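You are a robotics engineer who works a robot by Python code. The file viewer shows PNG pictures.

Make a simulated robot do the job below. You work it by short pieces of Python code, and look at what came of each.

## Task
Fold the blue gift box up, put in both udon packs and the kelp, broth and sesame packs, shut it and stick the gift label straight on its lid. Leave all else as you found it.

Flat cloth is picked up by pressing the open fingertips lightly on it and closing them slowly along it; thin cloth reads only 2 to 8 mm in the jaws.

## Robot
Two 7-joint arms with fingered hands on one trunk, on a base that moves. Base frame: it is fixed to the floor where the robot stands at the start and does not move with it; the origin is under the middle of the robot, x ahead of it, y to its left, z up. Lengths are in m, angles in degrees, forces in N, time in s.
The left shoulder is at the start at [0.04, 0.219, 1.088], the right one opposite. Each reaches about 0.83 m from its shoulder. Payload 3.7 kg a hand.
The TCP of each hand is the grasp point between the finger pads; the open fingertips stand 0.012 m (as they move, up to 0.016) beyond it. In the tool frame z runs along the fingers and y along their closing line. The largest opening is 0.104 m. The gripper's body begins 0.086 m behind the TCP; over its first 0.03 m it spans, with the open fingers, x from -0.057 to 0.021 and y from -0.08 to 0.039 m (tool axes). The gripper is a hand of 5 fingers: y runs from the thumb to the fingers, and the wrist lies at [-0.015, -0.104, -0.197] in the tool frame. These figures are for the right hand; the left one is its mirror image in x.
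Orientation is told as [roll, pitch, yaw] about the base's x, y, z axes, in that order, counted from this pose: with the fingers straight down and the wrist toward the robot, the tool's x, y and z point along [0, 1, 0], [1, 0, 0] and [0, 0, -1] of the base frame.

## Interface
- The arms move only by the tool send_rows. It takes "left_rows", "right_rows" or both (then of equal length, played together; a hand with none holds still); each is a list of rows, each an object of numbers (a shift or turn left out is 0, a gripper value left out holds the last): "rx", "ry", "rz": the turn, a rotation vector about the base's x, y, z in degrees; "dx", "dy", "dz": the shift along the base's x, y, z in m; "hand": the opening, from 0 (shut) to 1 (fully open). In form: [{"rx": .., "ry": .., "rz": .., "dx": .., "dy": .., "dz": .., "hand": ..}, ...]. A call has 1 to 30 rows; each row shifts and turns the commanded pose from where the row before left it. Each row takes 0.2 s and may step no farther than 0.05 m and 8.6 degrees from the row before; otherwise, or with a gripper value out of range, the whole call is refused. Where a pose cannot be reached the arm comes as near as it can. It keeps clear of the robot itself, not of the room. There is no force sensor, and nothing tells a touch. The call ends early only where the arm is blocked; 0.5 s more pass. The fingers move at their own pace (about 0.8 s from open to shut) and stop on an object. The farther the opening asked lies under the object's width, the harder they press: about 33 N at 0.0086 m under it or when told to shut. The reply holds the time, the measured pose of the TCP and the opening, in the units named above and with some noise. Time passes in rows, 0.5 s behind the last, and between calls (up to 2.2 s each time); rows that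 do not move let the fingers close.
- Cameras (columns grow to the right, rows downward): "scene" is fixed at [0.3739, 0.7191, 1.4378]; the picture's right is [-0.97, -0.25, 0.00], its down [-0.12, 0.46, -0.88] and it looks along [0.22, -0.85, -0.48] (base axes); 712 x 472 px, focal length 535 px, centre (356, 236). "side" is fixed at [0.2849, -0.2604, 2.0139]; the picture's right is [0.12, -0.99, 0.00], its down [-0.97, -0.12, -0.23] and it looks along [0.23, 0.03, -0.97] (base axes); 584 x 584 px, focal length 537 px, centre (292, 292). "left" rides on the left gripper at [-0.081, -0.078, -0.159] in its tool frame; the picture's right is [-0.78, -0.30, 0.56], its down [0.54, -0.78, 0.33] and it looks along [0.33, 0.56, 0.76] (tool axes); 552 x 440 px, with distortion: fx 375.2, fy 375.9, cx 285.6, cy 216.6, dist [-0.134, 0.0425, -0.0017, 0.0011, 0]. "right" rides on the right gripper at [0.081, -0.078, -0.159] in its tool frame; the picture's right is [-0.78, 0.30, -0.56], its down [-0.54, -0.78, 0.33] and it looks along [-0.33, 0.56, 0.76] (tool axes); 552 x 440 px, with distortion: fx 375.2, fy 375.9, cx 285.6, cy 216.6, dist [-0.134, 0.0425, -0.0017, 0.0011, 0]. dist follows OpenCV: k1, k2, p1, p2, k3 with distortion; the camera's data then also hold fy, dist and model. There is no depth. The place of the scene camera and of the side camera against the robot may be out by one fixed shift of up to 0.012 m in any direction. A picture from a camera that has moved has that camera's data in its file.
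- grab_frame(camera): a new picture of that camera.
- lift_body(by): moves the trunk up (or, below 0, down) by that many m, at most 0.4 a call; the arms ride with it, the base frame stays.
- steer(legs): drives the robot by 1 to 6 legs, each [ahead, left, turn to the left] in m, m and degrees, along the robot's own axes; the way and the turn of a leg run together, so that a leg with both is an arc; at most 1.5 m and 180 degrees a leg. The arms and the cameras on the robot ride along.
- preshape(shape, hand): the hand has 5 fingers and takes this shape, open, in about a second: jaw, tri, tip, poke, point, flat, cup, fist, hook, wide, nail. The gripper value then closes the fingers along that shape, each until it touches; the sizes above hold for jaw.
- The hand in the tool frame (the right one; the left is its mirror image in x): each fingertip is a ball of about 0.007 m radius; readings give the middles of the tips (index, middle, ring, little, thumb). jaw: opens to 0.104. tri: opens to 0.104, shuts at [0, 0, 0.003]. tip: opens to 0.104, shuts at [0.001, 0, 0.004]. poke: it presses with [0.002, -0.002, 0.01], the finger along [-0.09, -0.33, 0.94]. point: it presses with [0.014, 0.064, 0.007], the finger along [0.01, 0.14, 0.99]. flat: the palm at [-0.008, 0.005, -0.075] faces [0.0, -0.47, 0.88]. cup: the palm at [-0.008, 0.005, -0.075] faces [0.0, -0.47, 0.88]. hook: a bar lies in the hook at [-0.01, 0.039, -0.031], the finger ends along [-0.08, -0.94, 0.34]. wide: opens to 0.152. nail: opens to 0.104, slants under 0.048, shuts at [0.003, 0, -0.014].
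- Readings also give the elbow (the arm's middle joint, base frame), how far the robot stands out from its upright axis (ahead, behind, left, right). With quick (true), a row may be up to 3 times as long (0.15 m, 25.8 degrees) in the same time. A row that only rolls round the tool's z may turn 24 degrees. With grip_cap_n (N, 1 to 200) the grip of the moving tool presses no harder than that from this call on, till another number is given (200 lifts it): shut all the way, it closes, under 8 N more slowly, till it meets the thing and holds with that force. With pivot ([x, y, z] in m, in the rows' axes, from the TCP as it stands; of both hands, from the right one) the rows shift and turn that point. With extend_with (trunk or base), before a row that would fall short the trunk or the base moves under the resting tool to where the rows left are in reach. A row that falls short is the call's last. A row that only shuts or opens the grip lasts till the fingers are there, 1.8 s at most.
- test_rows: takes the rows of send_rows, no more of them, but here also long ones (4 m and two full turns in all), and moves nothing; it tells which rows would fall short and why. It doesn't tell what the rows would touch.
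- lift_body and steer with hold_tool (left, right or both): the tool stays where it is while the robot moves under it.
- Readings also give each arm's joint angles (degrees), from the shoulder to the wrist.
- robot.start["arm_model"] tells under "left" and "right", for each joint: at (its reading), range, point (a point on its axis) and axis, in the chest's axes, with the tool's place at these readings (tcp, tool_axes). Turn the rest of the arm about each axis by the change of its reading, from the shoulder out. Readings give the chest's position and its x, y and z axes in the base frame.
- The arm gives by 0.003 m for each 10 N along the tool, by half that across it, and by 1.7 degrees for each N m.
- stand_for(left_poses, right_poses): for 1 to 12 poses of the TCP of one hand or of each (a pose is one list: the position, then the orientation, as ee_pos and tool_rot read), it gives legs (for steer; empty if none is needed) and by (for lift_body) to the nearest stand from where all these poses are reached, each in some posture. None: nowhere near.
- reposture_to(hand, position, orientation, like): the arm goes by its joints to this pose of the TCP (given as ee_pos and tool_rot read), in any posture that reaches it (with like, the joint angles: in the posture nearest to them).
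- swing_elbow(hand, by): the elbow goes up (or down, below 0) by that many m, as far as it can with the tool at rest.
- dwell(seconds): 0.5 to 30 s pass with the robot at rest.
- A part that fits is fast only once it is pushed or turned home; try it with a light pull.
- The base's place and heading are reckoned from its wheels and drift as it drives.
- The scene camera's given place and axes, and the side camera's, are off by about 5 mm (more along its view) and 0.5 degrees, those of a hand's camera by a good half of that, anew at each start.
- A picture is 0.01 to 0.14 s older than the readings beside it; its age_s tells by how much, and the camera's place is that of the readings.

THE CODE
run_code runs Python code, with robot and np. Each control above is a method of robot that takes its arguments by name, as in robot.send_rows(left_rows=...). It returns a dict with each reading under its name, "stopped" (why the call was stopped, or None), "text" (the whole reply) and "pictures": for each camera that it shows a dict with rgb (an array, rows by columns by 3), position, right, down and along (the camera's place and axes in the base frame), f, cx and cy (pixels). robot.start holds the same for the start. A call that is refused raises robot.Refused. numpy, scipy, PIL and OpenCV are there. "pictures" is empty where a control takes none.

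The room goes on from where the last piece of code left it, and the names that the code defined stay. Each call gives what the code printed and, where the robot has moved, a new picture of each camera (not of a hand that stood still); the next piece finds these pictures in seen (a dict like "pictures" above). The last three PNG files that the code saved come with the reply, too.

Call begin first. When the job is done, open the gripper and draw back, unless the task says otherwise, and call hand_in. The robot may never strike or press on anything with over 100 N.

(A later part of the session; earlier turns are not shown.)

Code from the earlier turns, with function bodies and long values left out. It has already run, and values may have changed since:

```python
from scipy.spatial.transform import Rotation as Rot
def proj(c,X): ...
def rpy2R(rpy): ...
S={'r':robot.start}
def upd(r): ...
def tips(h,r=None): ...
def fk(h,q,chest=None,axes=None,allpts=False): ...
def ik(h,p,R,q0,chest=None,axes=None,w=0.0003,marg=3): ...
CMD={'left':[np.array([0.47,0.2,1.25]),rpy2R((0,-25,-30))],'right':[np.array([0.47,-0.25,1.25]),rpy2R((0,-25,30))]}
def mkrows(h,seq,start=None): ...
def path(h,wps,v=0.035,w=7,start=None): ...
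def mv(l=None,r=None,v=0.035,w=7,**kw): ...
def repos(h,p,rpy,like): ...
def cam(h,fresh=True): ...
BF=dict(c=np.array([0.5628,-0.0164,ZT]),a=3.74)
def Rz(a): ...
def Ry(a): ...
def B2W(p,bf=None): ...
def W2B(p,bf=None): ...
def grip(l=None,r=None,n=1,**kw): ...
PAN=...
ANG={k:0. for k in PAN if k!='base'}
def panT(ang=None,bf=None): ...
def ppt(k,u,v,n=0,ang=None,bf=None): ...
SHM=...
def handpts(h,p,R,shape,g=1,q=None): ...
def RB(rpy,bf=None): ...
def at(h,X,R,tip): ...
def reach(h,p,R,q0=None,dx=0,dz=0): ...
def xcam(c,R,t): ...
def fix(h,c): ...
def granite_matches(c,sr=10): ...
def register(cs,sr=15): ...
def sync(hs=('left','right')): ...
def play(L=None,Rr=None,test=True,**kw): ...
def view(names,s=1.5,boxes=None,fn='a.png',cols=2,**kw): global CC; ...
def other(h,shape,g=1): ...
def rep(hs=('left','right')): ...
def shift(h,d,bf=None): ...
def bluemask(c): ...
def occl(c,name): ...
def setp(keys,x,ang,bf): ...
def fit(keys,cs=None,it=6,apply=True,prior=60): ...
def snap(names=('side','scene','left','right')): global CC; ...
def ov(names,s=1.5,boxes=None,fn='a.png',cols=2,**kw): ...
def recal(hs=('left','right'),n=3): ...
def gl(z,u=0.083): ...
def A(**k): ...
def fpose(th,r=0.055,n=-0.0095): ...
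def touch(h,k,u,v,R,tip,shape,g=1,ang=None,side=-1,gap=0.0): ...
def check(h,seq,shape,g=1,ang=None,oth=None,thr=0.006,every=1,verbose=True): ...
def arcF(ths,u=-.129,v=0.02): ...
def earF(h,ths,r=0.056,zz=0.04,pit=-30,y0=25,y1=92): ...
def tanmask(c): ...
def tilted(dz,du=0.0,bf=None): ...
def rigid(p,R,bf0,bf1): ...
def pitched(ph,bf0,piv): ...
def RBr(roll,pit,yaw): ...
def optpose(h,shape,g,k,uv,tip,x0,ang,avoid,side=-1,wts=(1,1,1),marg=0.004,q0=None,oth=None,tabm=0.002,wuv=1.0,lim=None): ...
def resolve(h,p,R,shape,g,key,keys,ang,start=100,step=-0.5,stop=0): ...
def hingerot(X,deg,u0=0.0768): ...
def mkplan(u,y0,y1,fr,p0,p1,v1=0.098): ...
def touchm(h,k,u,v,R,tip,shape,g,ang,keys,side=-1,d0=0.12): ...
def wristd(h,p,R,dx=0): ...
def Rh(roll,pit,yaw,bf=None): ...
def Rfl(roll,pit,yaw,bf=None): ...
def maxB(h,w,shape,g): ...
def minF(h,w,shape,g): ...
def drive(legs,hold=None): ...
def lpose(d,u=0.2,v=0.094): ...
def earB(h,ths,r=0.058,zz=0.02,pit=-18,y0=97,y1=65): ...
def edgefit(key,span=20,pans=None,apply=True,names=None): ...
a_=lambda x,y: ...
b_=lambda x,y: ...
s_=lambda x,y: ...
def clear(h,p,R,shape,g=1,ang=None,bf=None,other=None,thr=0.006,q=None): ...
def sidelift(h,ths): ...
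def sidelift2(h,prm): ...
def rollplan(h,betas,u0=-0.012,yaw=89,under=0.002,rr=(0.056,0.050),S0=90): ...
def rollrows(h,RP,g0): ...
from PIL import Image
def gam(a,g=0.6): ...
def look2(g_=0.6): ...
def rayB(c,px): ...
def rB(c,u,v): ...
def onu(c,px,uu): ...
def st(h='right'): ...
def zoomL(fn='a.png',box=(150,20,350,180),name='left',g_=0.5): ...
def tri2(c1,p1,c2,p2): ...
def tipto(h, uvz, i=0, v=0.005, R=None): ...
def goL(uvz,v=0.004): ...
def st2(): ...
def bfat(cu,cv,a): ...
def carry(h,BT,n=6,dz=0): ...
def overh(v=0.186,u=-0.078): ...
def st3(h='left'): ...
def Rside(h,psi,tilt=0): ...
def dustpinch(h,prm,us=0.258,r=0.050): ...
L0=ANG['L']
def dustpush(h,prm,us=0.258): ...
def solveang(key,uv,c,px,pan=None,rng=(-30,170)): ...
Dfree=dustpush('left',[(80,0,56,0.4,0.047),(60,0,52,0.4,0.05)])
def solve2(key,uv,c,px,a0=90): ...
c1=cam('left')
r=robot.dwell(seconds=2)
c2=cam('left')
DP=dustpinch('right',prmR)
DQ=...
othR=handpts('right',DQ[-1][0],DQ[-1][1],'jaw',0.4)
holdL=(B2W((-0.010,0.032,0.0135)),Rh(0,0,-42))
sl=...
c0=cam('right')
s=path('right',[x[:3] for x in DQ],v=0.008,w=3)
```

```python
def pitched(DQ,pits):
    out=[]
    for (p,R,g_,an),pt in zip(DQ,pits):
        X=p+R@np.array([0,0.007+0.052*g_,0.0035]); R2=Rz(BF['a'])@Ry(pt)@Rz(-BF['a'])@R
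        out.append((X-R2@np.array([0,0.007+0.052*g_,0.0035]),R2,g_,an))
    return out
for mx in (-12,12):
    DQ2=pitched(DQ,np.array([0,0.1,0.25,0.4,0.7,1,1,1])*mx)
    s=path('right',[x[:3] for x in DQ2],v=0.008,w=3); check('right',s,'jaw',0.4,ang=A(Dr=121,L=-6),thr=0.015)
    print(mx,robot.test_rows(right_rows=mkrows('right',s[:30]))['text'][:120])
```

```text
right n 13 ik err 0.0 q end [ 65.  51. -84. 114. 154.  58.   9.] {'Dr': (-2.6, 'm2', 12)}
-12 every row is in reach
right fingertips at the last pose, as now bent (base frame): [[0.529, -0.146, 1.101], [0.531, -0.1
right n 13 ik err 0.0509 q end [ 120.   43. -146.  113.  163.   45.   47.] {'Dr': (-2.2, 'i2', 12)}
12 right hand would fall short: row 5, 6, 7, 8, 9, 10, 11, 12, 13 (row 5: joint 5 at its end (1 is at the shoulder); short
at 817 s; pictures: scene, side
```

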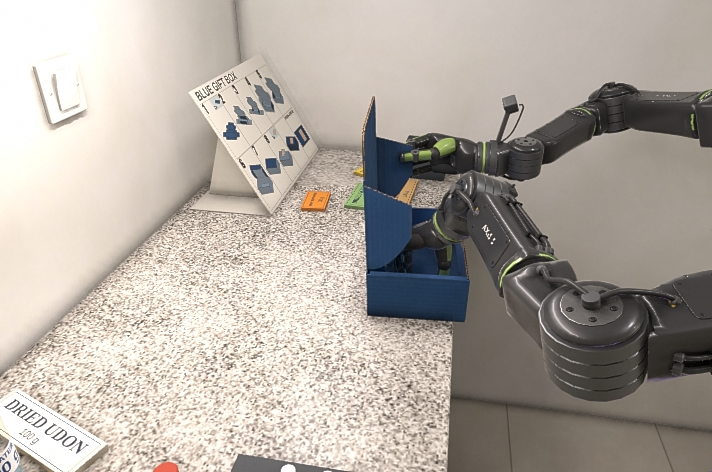

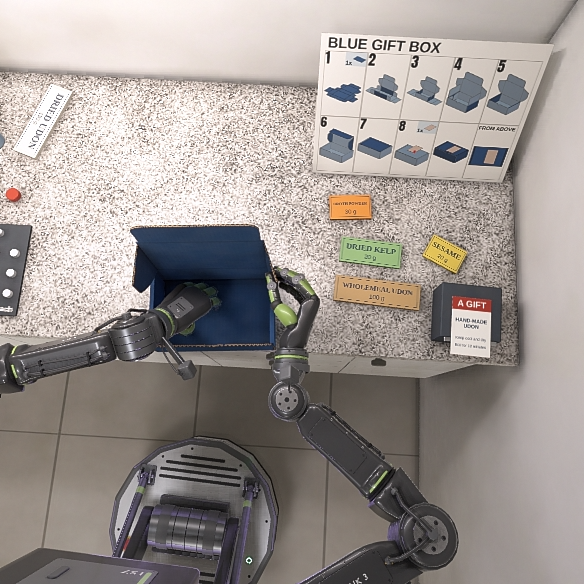

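```python
DQ2=pitched(DQ,np.array([0,0.1,0.25,0.4,0.7,1,1,1])*-12)
play(Rr=path('right',[x[:3] for x in DQ2],v=0.008,w=3)); rep(['left','right']); c1=cam('right')
Dfree=pitched(dustpush('right',[(100,-2,56,0.4,0.045),(80,0,56,0.4,0.047),(60,0,52,0.4,0.05)]),[-12,-12,-12])
mv(r=[x[:2] for x in Dfree],v=0.012)
r=robot.dwell(seconds=2); upd(r); c2=cam('right')
Image.fromarray(np.hstack([gam(c['rgb'])[120:360,132:372] for c in (c1,c2)])).resize((1440,720),Image.BICUBIC).save('a.png')
```

```text
left err [ 2.  -0.6 10.7] tipz [ 9.3 10.  12.8 26.2 11.1] w 0.0526
   right err [-0.3 -1.2 -0.3] tipz [193.6 175.7 159.8 145.1 185.5] w 0.0429
at 824 s; pictures: scene, right, side, a.png
```

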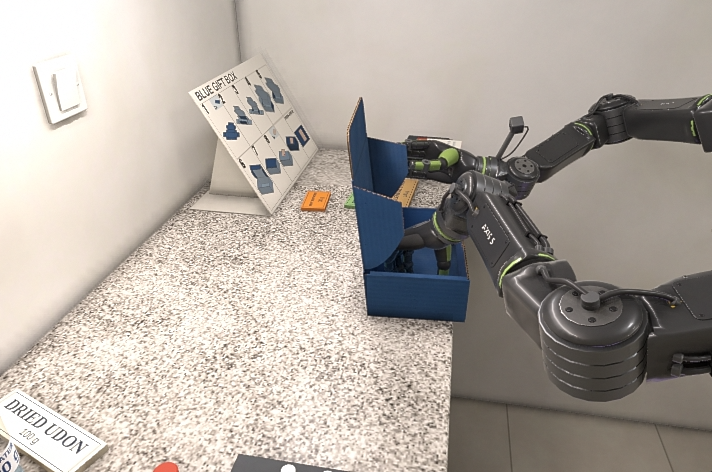

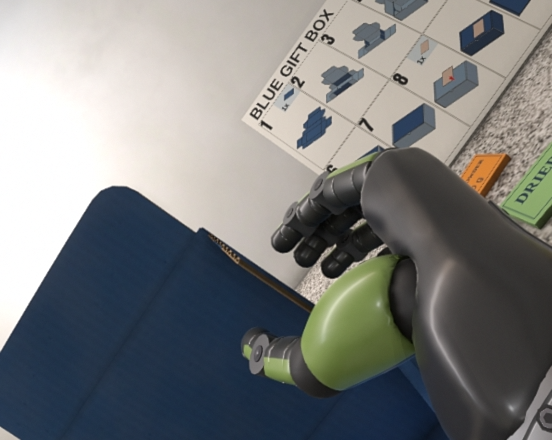

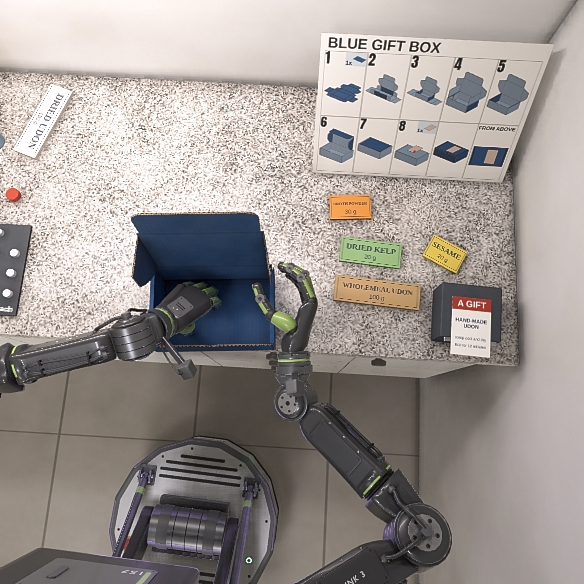

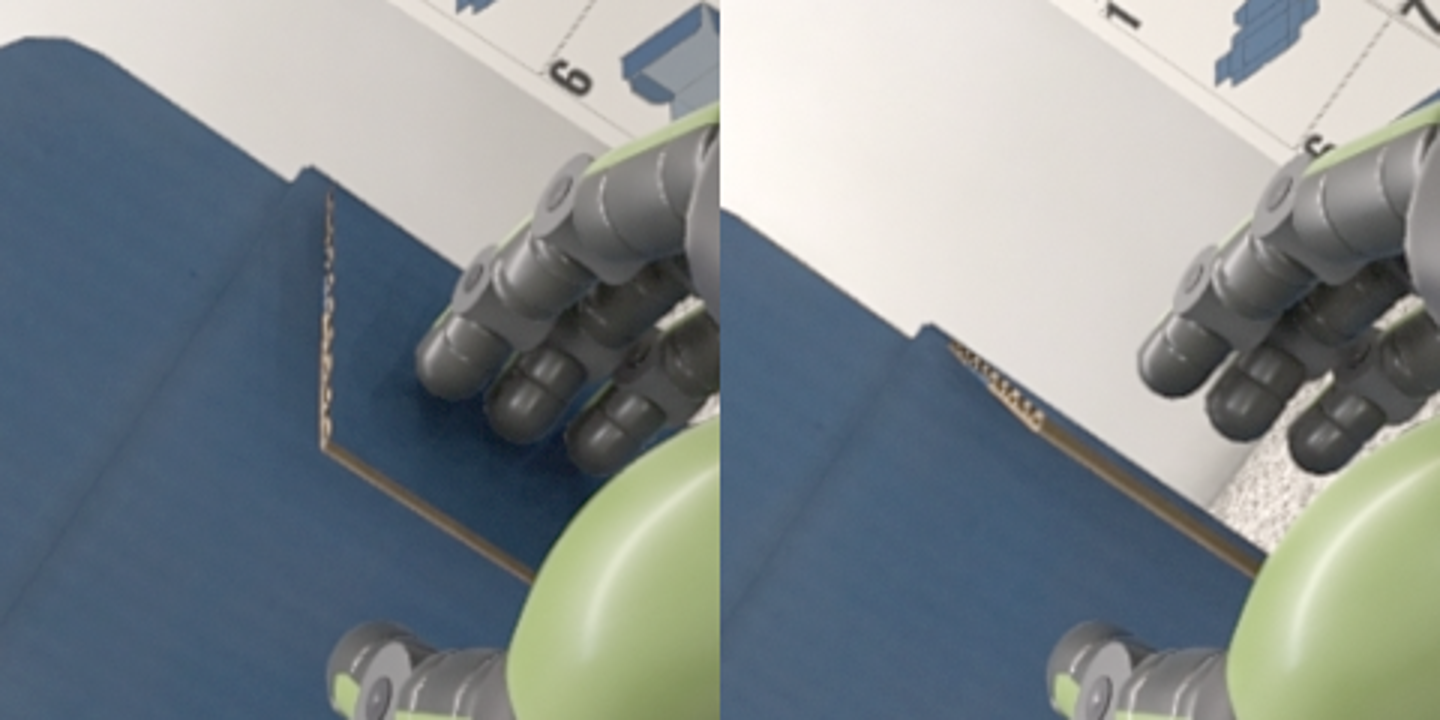

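```python
print(solve2('Dr',(0.272,-0.178),c2,(132+(1042-720)/3-.5,120+428/3-.5)), np.array(proj(c2,ppt('L',0.304,-0.109,0))).round(1),(132+(932-720)/3,120+324/3))
ANG['Dr']=81
def tuckpinch(h,prm,v0,r=0.052,yaw=0):
    out=[]
    for T,dL,pit in prm:
        an=A(T=T,L=ANG['L']+dL); X=ppt('T',0.304+r,v0,0,an)
        R=Rz(BF['a']+yaw)@Ry(pit)@rpy2R((0,0,0)); out.append((X-R@np.array([0,0,0.003]),R,an))
    return out
prmT=[(0,0,-22),(3,5,-28),(10,7,-35),(20,5,-42),(30,2,-48),(45,-3,-55),(60,-7,-62),(75,-10,-70),(90,-12,-78),(100,-13,-84)]
for yaw in (0,10):
  TP=tuckpinch('right',prmT,-0.02,yaw=yaw)
  q=np.array([70,30,-50,90,30,-90,40.])
  for (p,R,an),pr in zip(TP,prmT):
    q,er=ik('right',p,R,q,marg=1); print(pr,W2B(p).round(3),q.round(0),round(er,4),clear('right',p,R,'jaw',0.02,q=q,ang=an,thr=0.02,other=other('left','jaw',0.5)))
print(S['r']['right_joint angles'])
```

```text
[78.6548  0.2784] [[198.  233.7]] (202.66666666666669, 228.0)
(0, 0, -22) [ 0.092 -0.02   0.283] [ 80.  20. -46.  87.  34. -84.  37.] 0.0 {'T': (-7.8, 'l2')}
(3, 5, -28) [ 0.071 -0.02   0.283] [ 76.  24. -46.  98.  30. -83.  41.] 0.0 {'T': (-7.2, 'l2')}
(10, 7, -35) [ 0.058 -0.02   0.281] [ 71.  27. -46. 106.  24. -80.  45.] 0.0 {'T': (-6.6, 'l2')}
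(20, 5, -42) [ 0.056 -0.02   0.279] [ 67.  29. -46. 111.  16. -75.  48.] 0.0 {'T': (-6.3, 'l2')}
(30, 2, -48) [ 0.058 -0.02   0.276] [ 63.  30. -47. 113.   8. -70.  51.] 0.0 {'T': (-6.0, 'l2')}
(45, -3, -55) [ 0.063 -0.02   0.27 ] [ 58.  30. -47. 113.  -3. -63.  55.] 0.0 {'T': (-5.2, 'l2'), 'other': (27.0, 'cam', 'arm')}
(60, -7, -62) [ 0.066 -0.02   0.261] [ 52.  30. -47. 113. -15. -56.  60.] 0.0 {'T': (-4.0, 'l2'), 'other': (4.3, 'cam', 'arm')}
(75, -10, -70) [ 0.067 -0.02   0.25 ] [ 45.  28. -45. 111. -31. -47.  68.] 0.0 {'T': (-3.9, 'th2'), 'other': (-14.2, 'cam', 'arm')}
(90, -12, -78) [ 0.068 -0.02   0.237] [ 39.  26. -43. 107. -52. -40.  81.] 0.0 {'T': (-3.9, 'th2'), 'other': (-16.1, 'cam', 'arm')}
(100, -13, -84) [ 0.069 -0.02   0.228] [ 37.  25. -44. 103. -70. -38.  97.] 0.0 {'T': (-3.9, 'th2'), 'other': (-29.3, 'cam', 'camarm')}
(0, 0, -22) [ 0.092 -0.02   0.283] [ 79.  22. -43.  86.  43. -78.  26.] 0.0 {'T': (-4.6, 'i1')}
(3, 5, -28) [ 0.071 -0.02   0.283] [ 74.  26. -42.  97.  39. -76.  30.] 0.0 {'T': (-4.1, 'th2')}
(10, 7, -35) [ 0.058 -0.02   0.281] [ 68.  29. -40. 105.  33. -72.  34.] 0.0 {'T': (-4.0, 'th2')}
(20, 5, -42) [ 0.056 -0.02   0.279] [ 63.  31. -39. 109.  27. -66.  36.] 0.0 {'T': (-4.0, 'th2')}
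(30, 2, -48) [ 0.058 -0.02   0.276] [ 58.  31. -38. 112.  20. -59.  38.] 0.0 {'T': (-4.0, 'th2')}
(45, -3, -55) [ 0.063 -0.02   0.27 ] [ 52.  30. -37. 112.  11. -51.  40.] 0.0 {'T': (-3.9, 'th2')}
(60, -7, -62) [ 0.066 -0.02   0.261] [ 45.  28. -34. 112.   1. -41.  42.] 0.0 {'T': (-3.9, 'th2'), 'other': (26.2, 'cam', 'cam')}
(75, -10, -70) [ 0.067 -0.02   0.25 ] [ 36.  23. -29. 110. -11. -29.  44.] 0.0 {'T': (-3.9, 'th2'), 'other': (-12.6, 'cam', 'cam')}
(90, -12, -78) [ 0.068 -0.021  0.237] [ 28.  15. -21. 106. -20. -14.  42.] 0.0 {'T': (-3.9, 'th2'), 'other': (-50.8, 'cam', 'cam')}
(100, -13, -84) [ 0.069 -0.021  0.228] [ 24.   7. -15. 101. -24.  -2.  39.] 0.0 {'T': (-3.9, 'th2'), 'other': (-47.5, 'cam', 'cam')}
[61.2, 58.8, -83.0, 109.7, 136.3, 46.9, 24.6]
at 824 s; pictures: none, as the robot has not moved
```

```python
prmT=[(0,0,-22),(3,5,-28),(10,7,-35),(20,5,-42),(30,2,-48),(45,-3,-55),(60,-7,-61),(75,-10,-67),(90,-12,-73),(100,-13,-77)]
for v0 in (-0.055,):
 for hy,hu,hv in [(-42,-0.010,0.032),(-55,-0.02,0.045),(-65,-0.03,0.045),(-75,-0.036,0.045)]:
  p,R=B2W((hu,hv,0.0135)),Rh(0,0,hy)
  ql,er=ik('left',p,R,np.array(S['r']['left_joint angles']),marg=1)
  c=clear('left',p,R,'jaw',0.5,ang=A(L=10),q=ql,thr=0.025); c.pop('base',0);c.pop('table',0); print(hy,c)
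  o=handpts('left',p,R,'jaw',0.5,ql)
  for yaw in (4,):
    TP=tuckpinch('right',prmT,v0,yaw=yaw); q=np.array([70,30,-50,90,30,-90,40.]); res=[]
    for (p,R,an),pr in zip(TP,prmT):
        q,er=ik('right',p,R,q,marg=1); c=clear('right',p,R,'jaw',0.02,q=q,ang=an,thr=0.03,other=o); c.pop('T',0); res.append((round(er,3),c))
    print('   ',res[-3:])
```

```text
-42 {'F': (18.9, 'th0'), 'B': (23.8, 'l0'), 'Dl': (20.1, 'wrist')}
    [(np.float64(0.0), {'other': (-11.6, 'cam', 'cam')}), (np.float64(0.0), {'other': (-42.1, 'cam', 'cam')}), (np.float64(0.0), {'Dr': (24.8, 'l2'), 'other': (-48.2, 'cam', 'cam')})]
-55 {'F': (16.1, 'th0'), 'eFl': (22.0, 'th0'), 'Sl': (24.6, 'flange'), 'Rl': (21.3, 'flange'), 'Il': (18.5, 'th0'), 'Dl': (9.3, 'wrist')}
    [(np.float64(0.0), {'other': (11.4, 'cam', 'cam')}), (np.float64(0.0), {'other': (-4.7, 'cam', 'cam')}), (np.float64(0.0), {'Dr': (24.8, 'l2'), 'other': (-12.1, 'cam', 'cam')})]
-65 {'F': (12.4, 'th0'), 'eFl': (18.3, 'th0'), 'Sl': (21.3, 'th0'), 'Rl': (18.5, 'th0'), 'Il': (14.8, 'th0'), 'Dl': (6.8, 'wrist')}
    [(np.float64(0.0), {'other': (29.1, 'cam', 'cam')}), (np.float64(0.0), {'other': (13.0, 'cam', 'cam')}), (np.float64(0.0), {'Dr': (24.8, 'l2'), 'other': (7.0, 'cam', 'cam')})]
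-75 {'F': (13.1, 'th0'), 'eFl': (15.8, 'th0'), 'Sl': (18.8, 'th0'), 'Rl': (16.1, 'th0'), 'Il': (12.3, 'th0'), 'Dl': (0.2, 'wrist')}
    [(np.float64(0.0), {}), (np.float64(0.0), {'other': (29.6, 'cam', 'cam')}), (np.float64(0.0), {'Dr': (24.8, 'l2'), 'other': (24.7, 'cam', 'cam')})]
at 824 s; pictures: none, as the robot has not moved
```

```python
p,R=CMD['right']
TP=tuckpinch('right',prmT,-0.055,yaw=5); pt,Rt,_=TP[0]
up=np.array([0,0,1.])
sr=path('right',[(p-R[:,2]*0.05,R),(B2W((-0.04,-0.14,0.26)),Rot.from_matrix([R,Rt]).mean().as_matrix()),(pt+up*0.06+Rz(BF['a'])@np.array([-0.04,-0.02,0]),RB((0,-35,10))),(pt+up*0.045,Rt)])
check('right',sr,'jaw',0.4,thr=0.02); print(len(sr),robot.test_rows(right_rows=mkrows('right',sr[:30]))['text'][:300])
holdL=(B2W((-0.036,0.047,0.0135)),Rh(0,0,-72))
sl=path('left',[shift('left',(0,0,0.02)),(holdL[0]+[0,0,0.01],holdL[1])],v=0.012); check('left',sl,'jaw',0.5,thr=0.02)
```

```text
right n 18 ik err 0.0435 q end [ 141.   23. -138.   82.  100.  -29.   46.] {'Dr': (16.2, 'th2', 0)}
18 right hand would fall short: row 8, 9, 10, 11, 12, 13, 14, 16, 17, 18 (row 8: joint 3, 5 at its end (1 is at the shoulder); short by 0.006 m and 3.0 degrees; another posture of the arm reaches the last pose; with extend_with the robot looks for a place from which the rows are in reach)
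right fingert
left n 7 ik err 0.0 q end [ 74.  21. -79.  87.  74. -57.   1.] {'base': (-0.2, 'i2', 0), 'F': (11.1, 'th0', 6), 'table': (2.0, 'i2', 0), 'eFl': (14.4, 'th0', 6), 'Rl': (11.8, 'th0', 6), 'Il': (11.0, 'th0', 6), 'Sl': (17.5, 'th0', 6)}
at 824 s; pictures: scene, side
```

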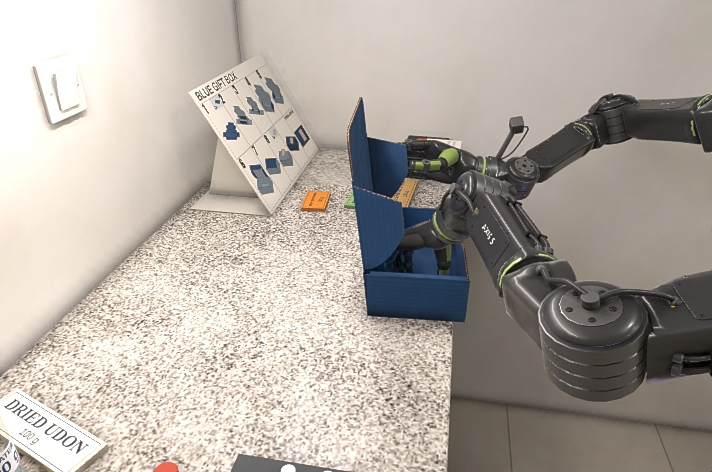

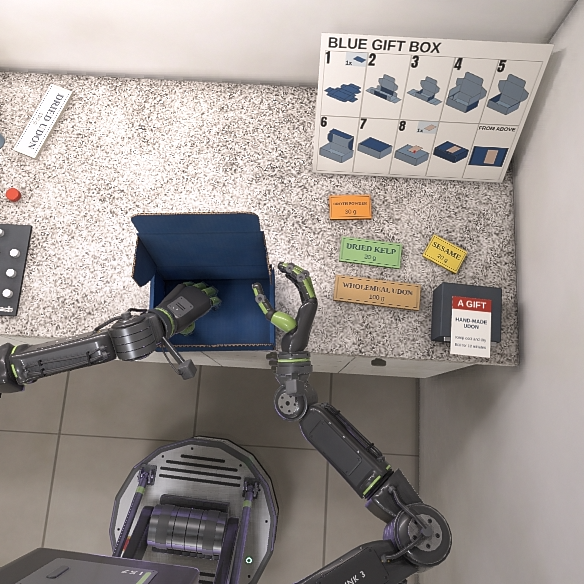

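```python
sr=path('right',[(p-R[:,2]*0.05,R),(B2W((-0.01,-0.20,0.19)),Rside('right',15)),(B2W((-0.02,-0.20,0.22)),Rot.from_matrix([RB((0,-10,70)),Rside('right',15)]).mean().as_matrix()),(B2W((-0.02,-0.13,0.28)),RB((0,-30,45))),(pt+up*0.06+Rz(BF['a'])@np.array([-0.04,-0.02,0]),RB((0,-30,15))),(pt+up*0.045,Rt)])
check('right',sr,'jaw',0.4,thr=0.02); print(len(sr),robot.test_rows(right_rows=mkrows('right',sr[:30]))['text'][:300])
```

```text
right n 30 ik err 0.0467 q end [ 139.   22. -146.   71.  -26.   25.  171.] {'Dr': (16.2, 'th2', 0)}
30 every row is in reach
right fingertips at the last pose, as now bent (base frame): [[0.599, -0.108, 1.244], [0.603, -0.125, 1.244], [0.606, -0.141, 1.248], [0.606, -0.156, 1.26], [0.549, -0.127, 1.223]]
at 824 s; pictures: scene, side
```

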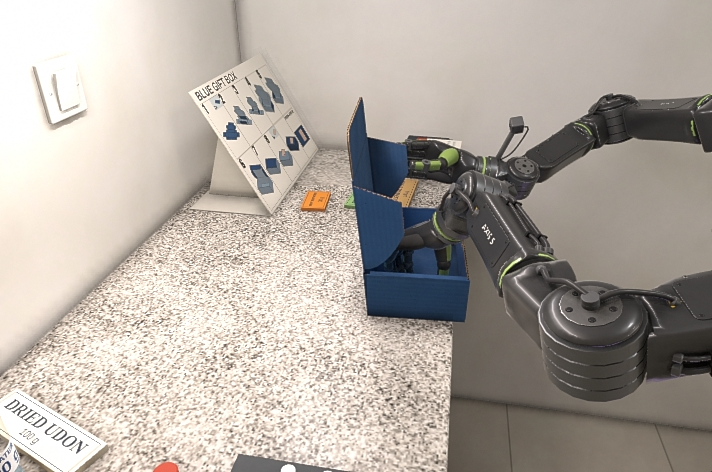

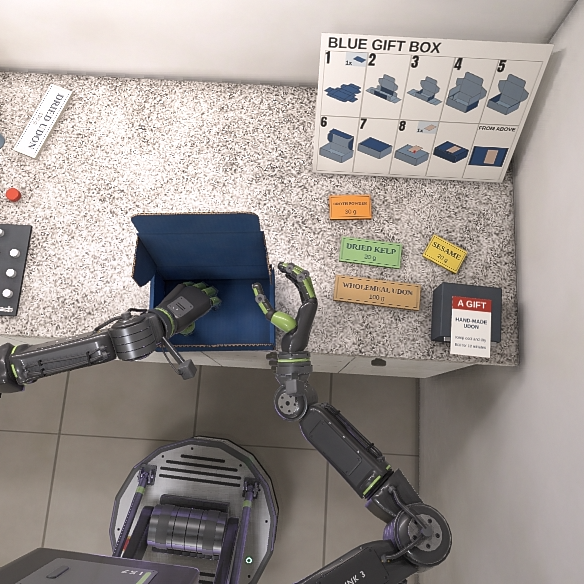

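```python
mv(r=[(p-R[:,2]*0.05,R),(B2W((-0.01,-0.20,0.19)),Rside('right',15))],v=0.025); print(S['r']['right_joint angles'])
mv(r=[(B2W((-0.02,-0.20,0.22)),Rot.from_matrix([RB((0,-10,70)),Rside('right',15)]).mean().as_matrix())],v=0.025); print(S['r']['right_joint angles'])
sr=path('right',[(B2W((-0.02,-0.13,0.28)),RB((0,-30,45))),(pt+up*0.06+Rz(BF['a'])@np.array([-0.04,-0.02,0]),RB((0,-30,15))),(pt+up*0.045,Rt)])
check('right',sr,'jaw',0.4,thr=0.02)
```

```text
[89.0, 68.8, -109.3, 82.5, 29.8, 37.9, 146.3]
[101.7, 55.4, -111.4, 56.9, -2.0, 70.1, 133.7]
right n 14 ik err 0.0469 q end [ 139.   22. -146.   72.  -26.   24.  171.] {}
at 829 s; pictures: scene, right, side
```

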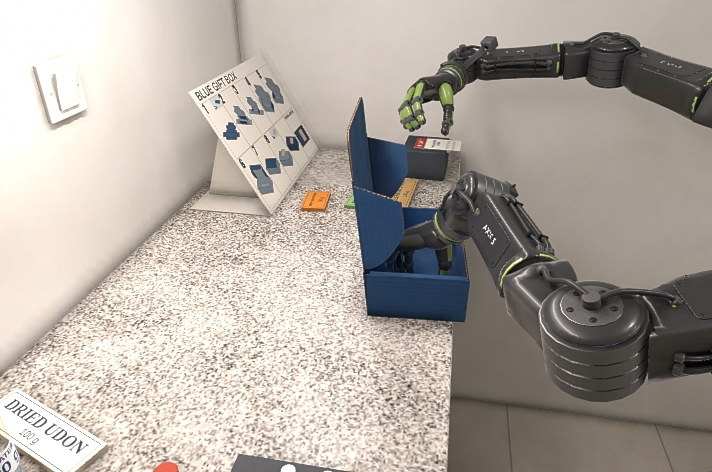

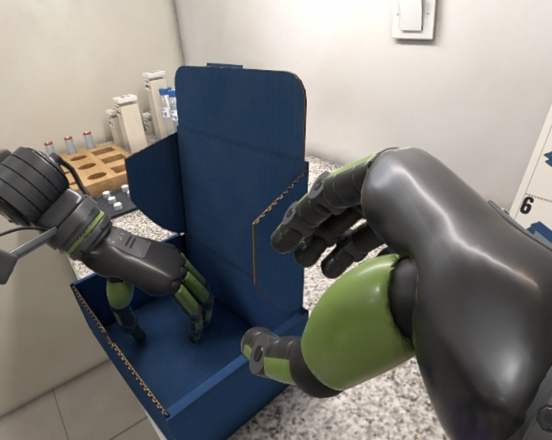

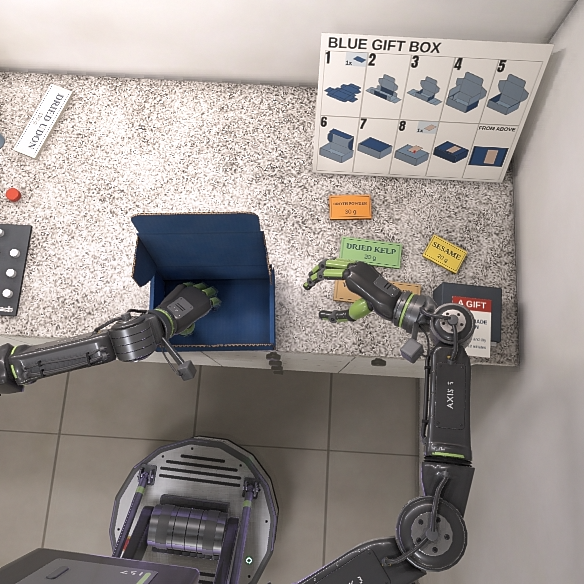

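```python
def jcheck(h,q1,shape='jaw',g_=0.4,thr=0.04,n=14):
    q0=np.array(S['r'][h+'_joint angles']);o='left' if h=='right' else 'right';worst={}
    sh=S['r'][o+'_shape'];oth=other(o,sh if sh in SHM else 'jaw',0.5)
    for t in np.linspace(0,1,n):
        q=q0*(1-t)+np.array(q1)*t; f=fk(h,q); p,R=f[0],f[1]
        for k,v in clear(h,p,R,shape,g_,q=q,other=oth,thr=thr).items():
            if k not in worst or v[0]<worst[k][0]: worst[k]=v+(round(t,2),)
    print(worst)
pT,RT=B2W((-0.05,-0.22,0.27)),RB((0,-30,45))
q1,er=ik('right',pT,RT,np.array([70,35,-50,85,80,-70,-20.]),marg=1); print(q1.round(0),er)
jcheck('right',q1)
```

```text
[ 60.  58. -22.  85. 109. -74. -35.] 6.092042617629821e-07
{}
at 829 s; pictures: none, as the robot has not moved
```

```python
repos('right',pT,RT,q1); print(S['r']['right_joint angles']); rep(['right'])
holdL=(B2W((-0.036,0.047,0.0135)),Rh(0,0,-72))
mv(l=[shift('left',(0,0,0.02))],v=0.008); mv(l=[(holdL[0]+[0,0,0.01],holdL[1])],v=0.012)
mv(l=[holdL],v=0.006); mv(l=[shift('left',(0,0,-0.010))],v=0.004); rep(['left'])
sr=path('right',[(pt+up*0.06+Rz(BF['a'])@np.array([-0.04,-0.02,0]),RB((0,-30,15))),(pt+up*0.042,Rt,0.35)])
check('right',sr,'jaw',0.4,thr=0.02); play(Rr=sr); rep(['right']); print(S['r']['right_joint angles'])
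snap(); ov(['left','right','scene','side'],1.2,fn='c.png')
```

```text
ik [ 60.  58. -22.  85. 109. -74. -35.] 7.383220164479044e-12
[84.8, 69.9, -61.9, 84.9, 128.7, -59.9, -43.1]
   right err [ 0.3 -0.7  0. ] tipz [280.5 280.1 284.7 297.  252.4] w 0.0427
   left err [-0.7 -2.1 11.4] tipz [11.4 11.4 13.7 27.1 12.1] w 0.052
right n 8 ik err 0.0 q end [105.  34. -79.  82.  64. -63.  40.] {}
   right err [0.8 0.8 0.1] tipz [330.1 330.5 334.9 347.3 311.9] w 0.0373
[106.6, 33.7, -81.0, 82.1, 65.0, -62.5, 40.9]
at 839 s; pictures: scene, right, left, side, c.png
```

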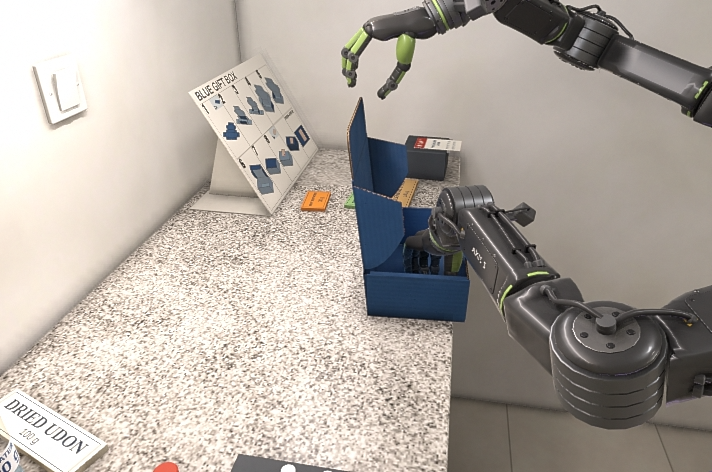

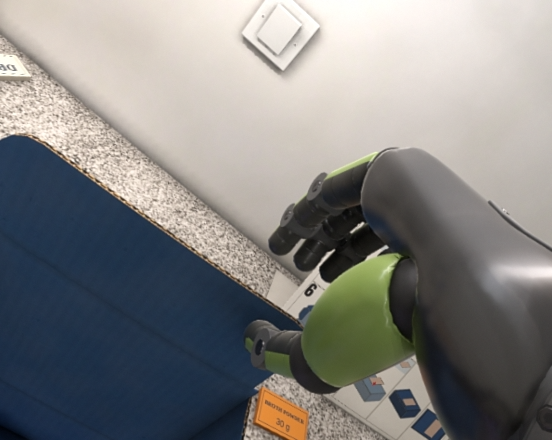

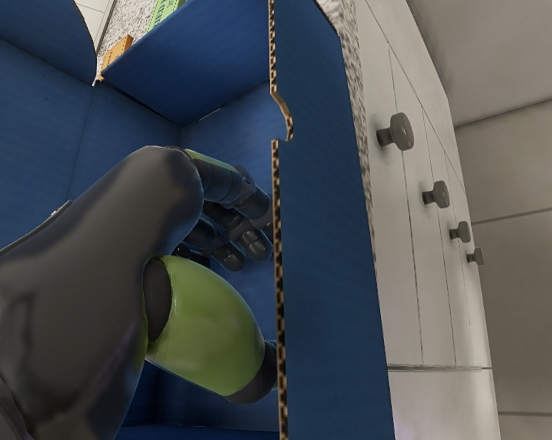

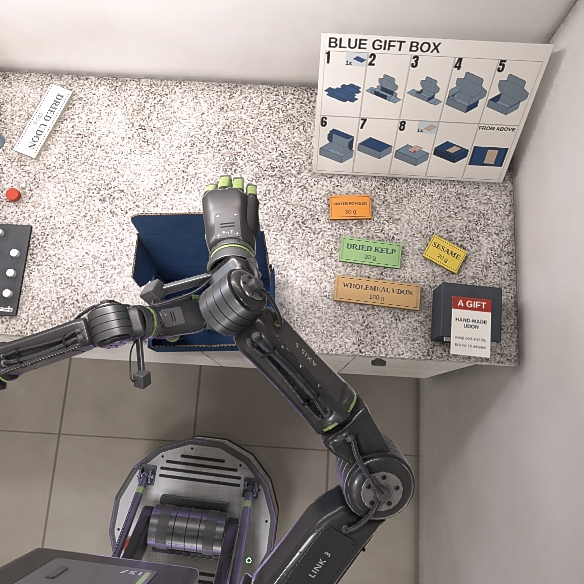

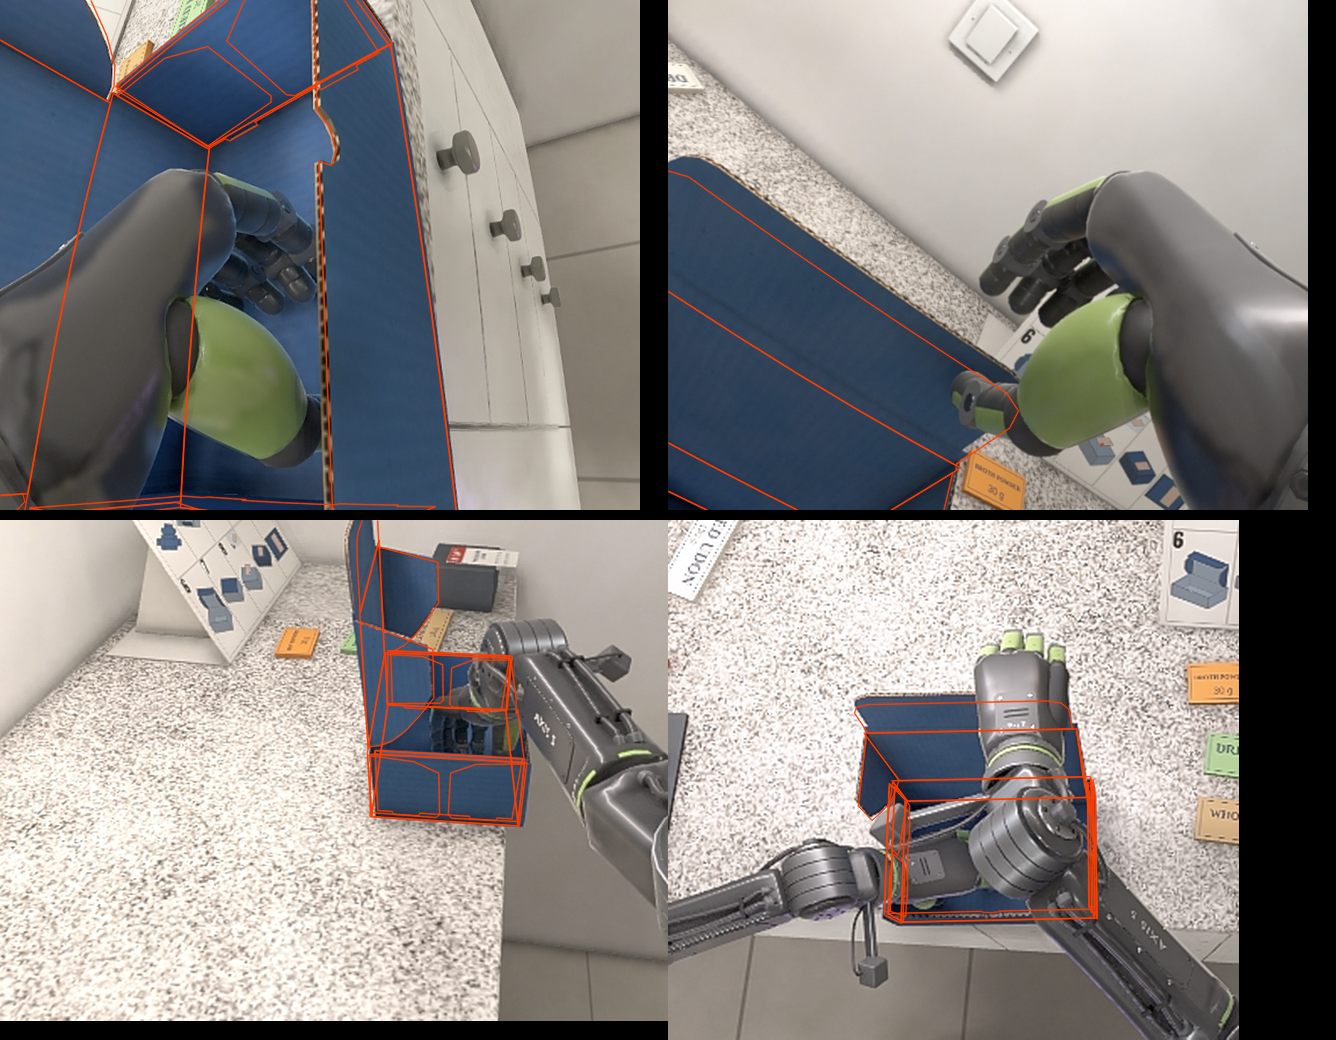

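```python
fit(['L'])
cr=CC['right']; 
Image.fromarray(gam(cr['rgb'],0.5)).resize((1104,880),Image.BICUBIC).save('a.png')
ov(['right','scene'],1.3,fn='c.png',boxes=None)
for px in [(100,182),(200,255),(30,137),(50,268),(150,327)]:
    o,d=rB(cr,*px)
    T=panT(); n=T['L'][0][:,2]; X0=ppt('L',0.2,0,0); o_=np.array(cr['position']); d_=Rz(BF['a'])@d
    X=o_+d_*((X0-o_)@n)/(d_@n); print(px,(T['L'][0].T@(X-T['L'][1])).round(4))
```

```text
fit {'L': -1.5} med px 0.96 | box in counter frame [-86.6 -60.6   0. ] 4.43
(100, 182) [0.3843 0.046  0.    ]
(200, 255) [ 0.3828 -0.0153 -0.    ]
(30, 137) [0.3815 0.0851 0.    ]
(50, 268) [ 0.3101  0.0469 -0.    ]
(150, 327) [ 0.3134 -0.0216 -0.    ]
at 839 s; pictures: a.png, c.png
```

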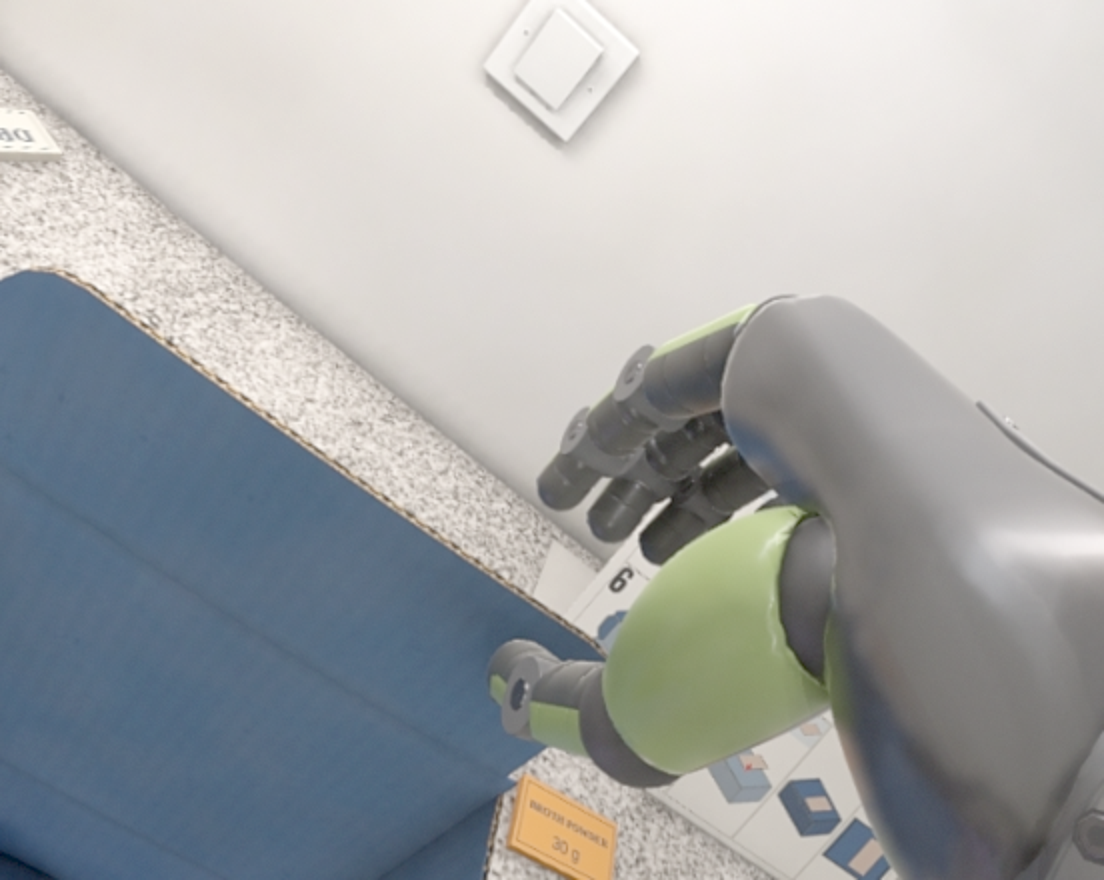

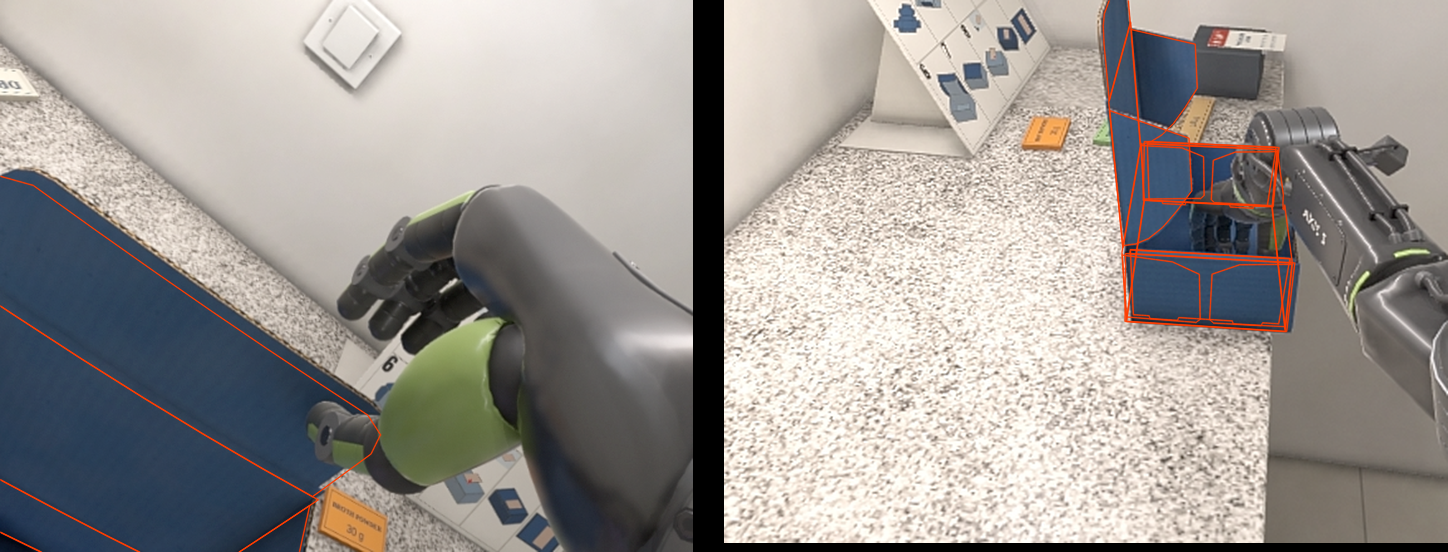

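```python
PAN['L']['poly']=[(0.155,-0.109),(0.155,0.109),(0.307,0.109),(0.307,-0.109)]
PAN['T']['p']=(0.307,0); PAN['T']['poly']=[(u+0.003,v) for u,v in PAN['T']['poly']]
for k in ('Dl','Dr'): PAN[k]['poly']=[(u+(0.004 if u>0.25 else 0),v) for u,v in PAN[k]['poly']]
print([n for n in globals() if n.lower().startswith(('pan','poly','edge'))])
ANG['L']=-2.0
def tuckpinch(h,prm,v0,r=0.052,yaw=0):
    out=[]
    for T,dL,pit in prm:
        an=A(T=T,L=ANG['L']+dL); X=ppt('T',0.307+r,v0,0,an)
        R=Rz(BF['a']+yaw)@Ry(pit)@rpy2R((0,0,0)); out.append((X-R@np.array([0,0,0.003]),R,an))
    return out
prmT=[(0,0,-18),(3,5,-26),(10,7,-34),(20,5,-42),(30,2,-48),(45,-3,-55),(60,-7,-61),(75,-10,-67),(90,-12,-73),(100,-13,-77)]
TP=tuckpinch('right',prmT,-0.055,yaw=5)
s=path('right',[x[:2] for x in TP],v=0.012,w=5); print(len(s),robot.test_rows(right_rows=mkrows('right',s[:30]))['text'][:200])
check('right',s,'jaw',0.02,ang=A(L=-15,T=100),thr=0.02)
mv(r=[TP[0][:2]],v=0.012)
grip(r=0,n=3,grip_cap_n=28); rep(['right']); print([W2B(t).round(3) for t in tips('right')])
play(Rr=path('right',[x[:2] for x in TP[1:6]],v=0.005,w=3)); rep(['left','right']); print(S['r']['right_joint angles'])
L0=ANG['L']; ANG.update(T=45,L=L0-3); snap(); fit(['L','T']); ov(['left','right','scene','side'],1.2,fn='c.png')
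```

```text
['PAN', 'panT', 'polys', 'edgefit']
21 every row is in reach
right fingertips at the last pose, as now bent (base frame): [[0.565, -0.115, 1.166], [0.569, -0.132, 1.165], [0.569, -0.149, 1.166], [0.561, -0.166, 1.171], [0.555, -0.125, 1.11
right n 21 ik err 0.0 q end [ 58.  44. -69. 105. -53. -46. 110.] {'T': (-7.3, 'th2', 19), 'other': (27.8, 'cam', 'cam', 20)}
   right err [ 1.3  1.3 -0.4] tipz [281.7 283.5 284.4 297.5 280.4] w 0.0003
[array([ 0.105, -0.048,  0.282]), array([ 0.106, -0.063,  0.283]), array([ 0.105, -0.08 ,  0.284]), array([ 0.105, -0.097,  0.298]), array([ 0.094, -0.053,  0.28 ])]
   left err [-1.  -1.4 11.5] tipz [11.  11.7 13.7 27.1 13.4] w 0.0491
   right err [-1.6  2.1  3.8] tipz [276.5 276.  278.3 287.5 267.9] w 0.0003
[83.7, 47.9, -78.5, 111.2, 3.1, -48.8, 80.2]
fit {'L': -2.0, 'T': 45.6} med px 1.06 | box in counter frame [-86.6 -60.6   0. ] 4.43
at 846 s; pictures: scene, right, side, c.png
```

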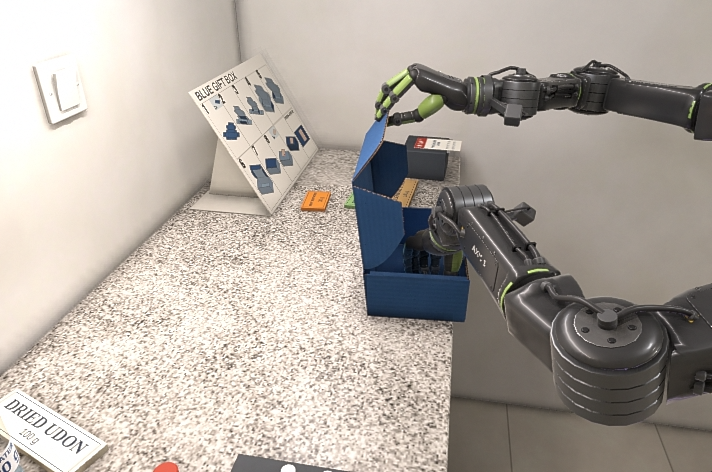

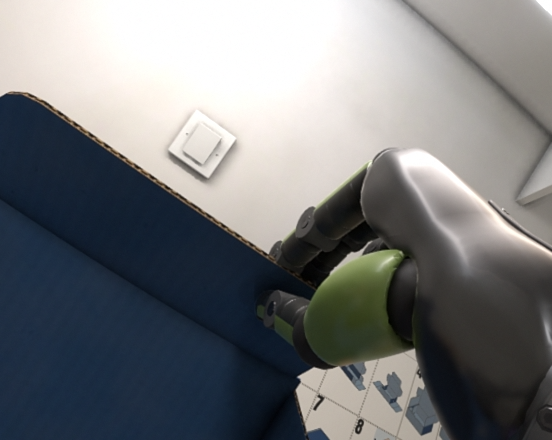

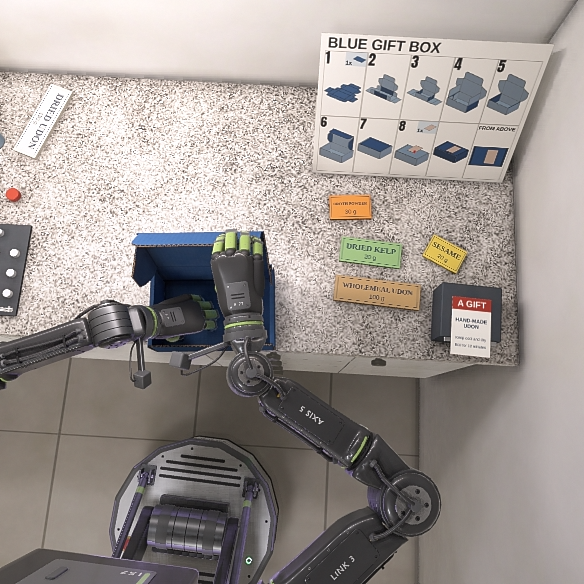

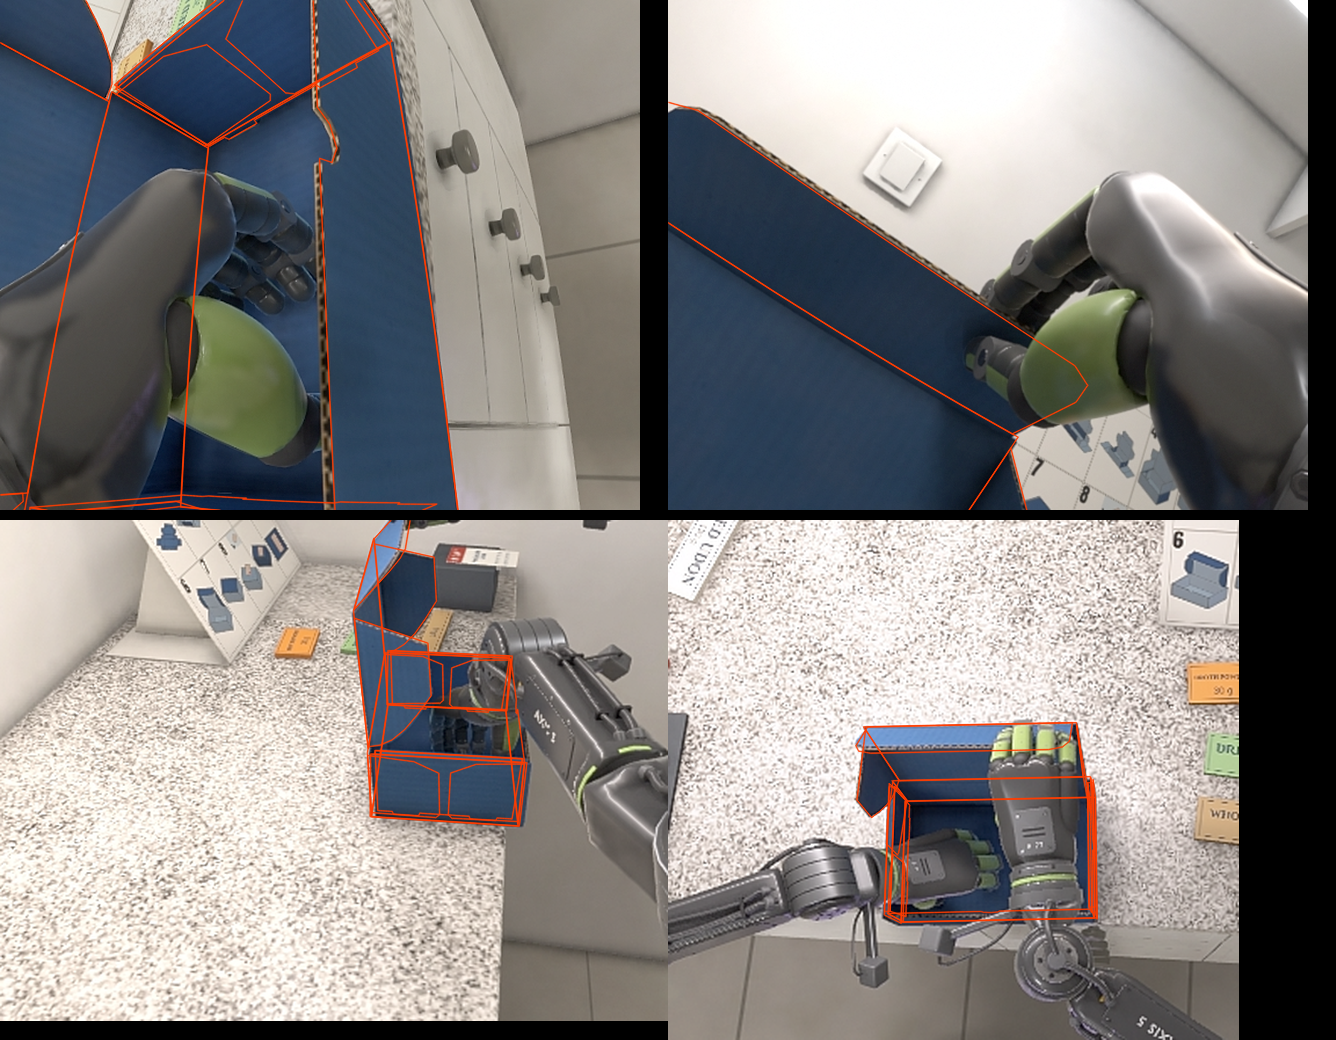

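```python
ANG['L']=L0
play(Rr=path('right',[x[:2] for x in TP[6:]],v=0.007,w=3.5)); rep(['left','right'])
snap(); ANG.update(T=100,L=L0-13); fit(['L','T']); 
ANG['L']=L0
TB=tuckpinch('right',[(88,-9,-72),(75,-5,-66),(64,-1,-60)],-0.055,yaw=5)
play(Rr=path('right',[x[:2] for x in TB],v=0.012,w=5))
grip(r=0.45,n=2,grip_cap_n=200)
p,R=CMD['right']; mv(r=[(p-R[:,2]*0.055,R)],v=0.015)
ANG.update(T=62); snap(); fit(['L','T']); ov(['left','right','scene','side'],1.2,fn='c.png')
```

```text
left err [-1.  -1.2 11.5] tipz [11.  11.7 13.6 27.  13.4] w 0.0491
   right err [-1.7  1.9  3.1] tipz [236.3 235.7 236.  238.2 225. ] w 0.0003
fit {'L': -13.1, 'T': 101.6} med px 1.03 | box in counter frame [-86.6 -60.6   0. ] 4.43
fit {'L': -1.6, 'T': 65.7} med px 0.83 | box in counter frame [-86.6 -60.6   0. ] 4.43
at 853 s; pictures: scene, right, side, c.png
```

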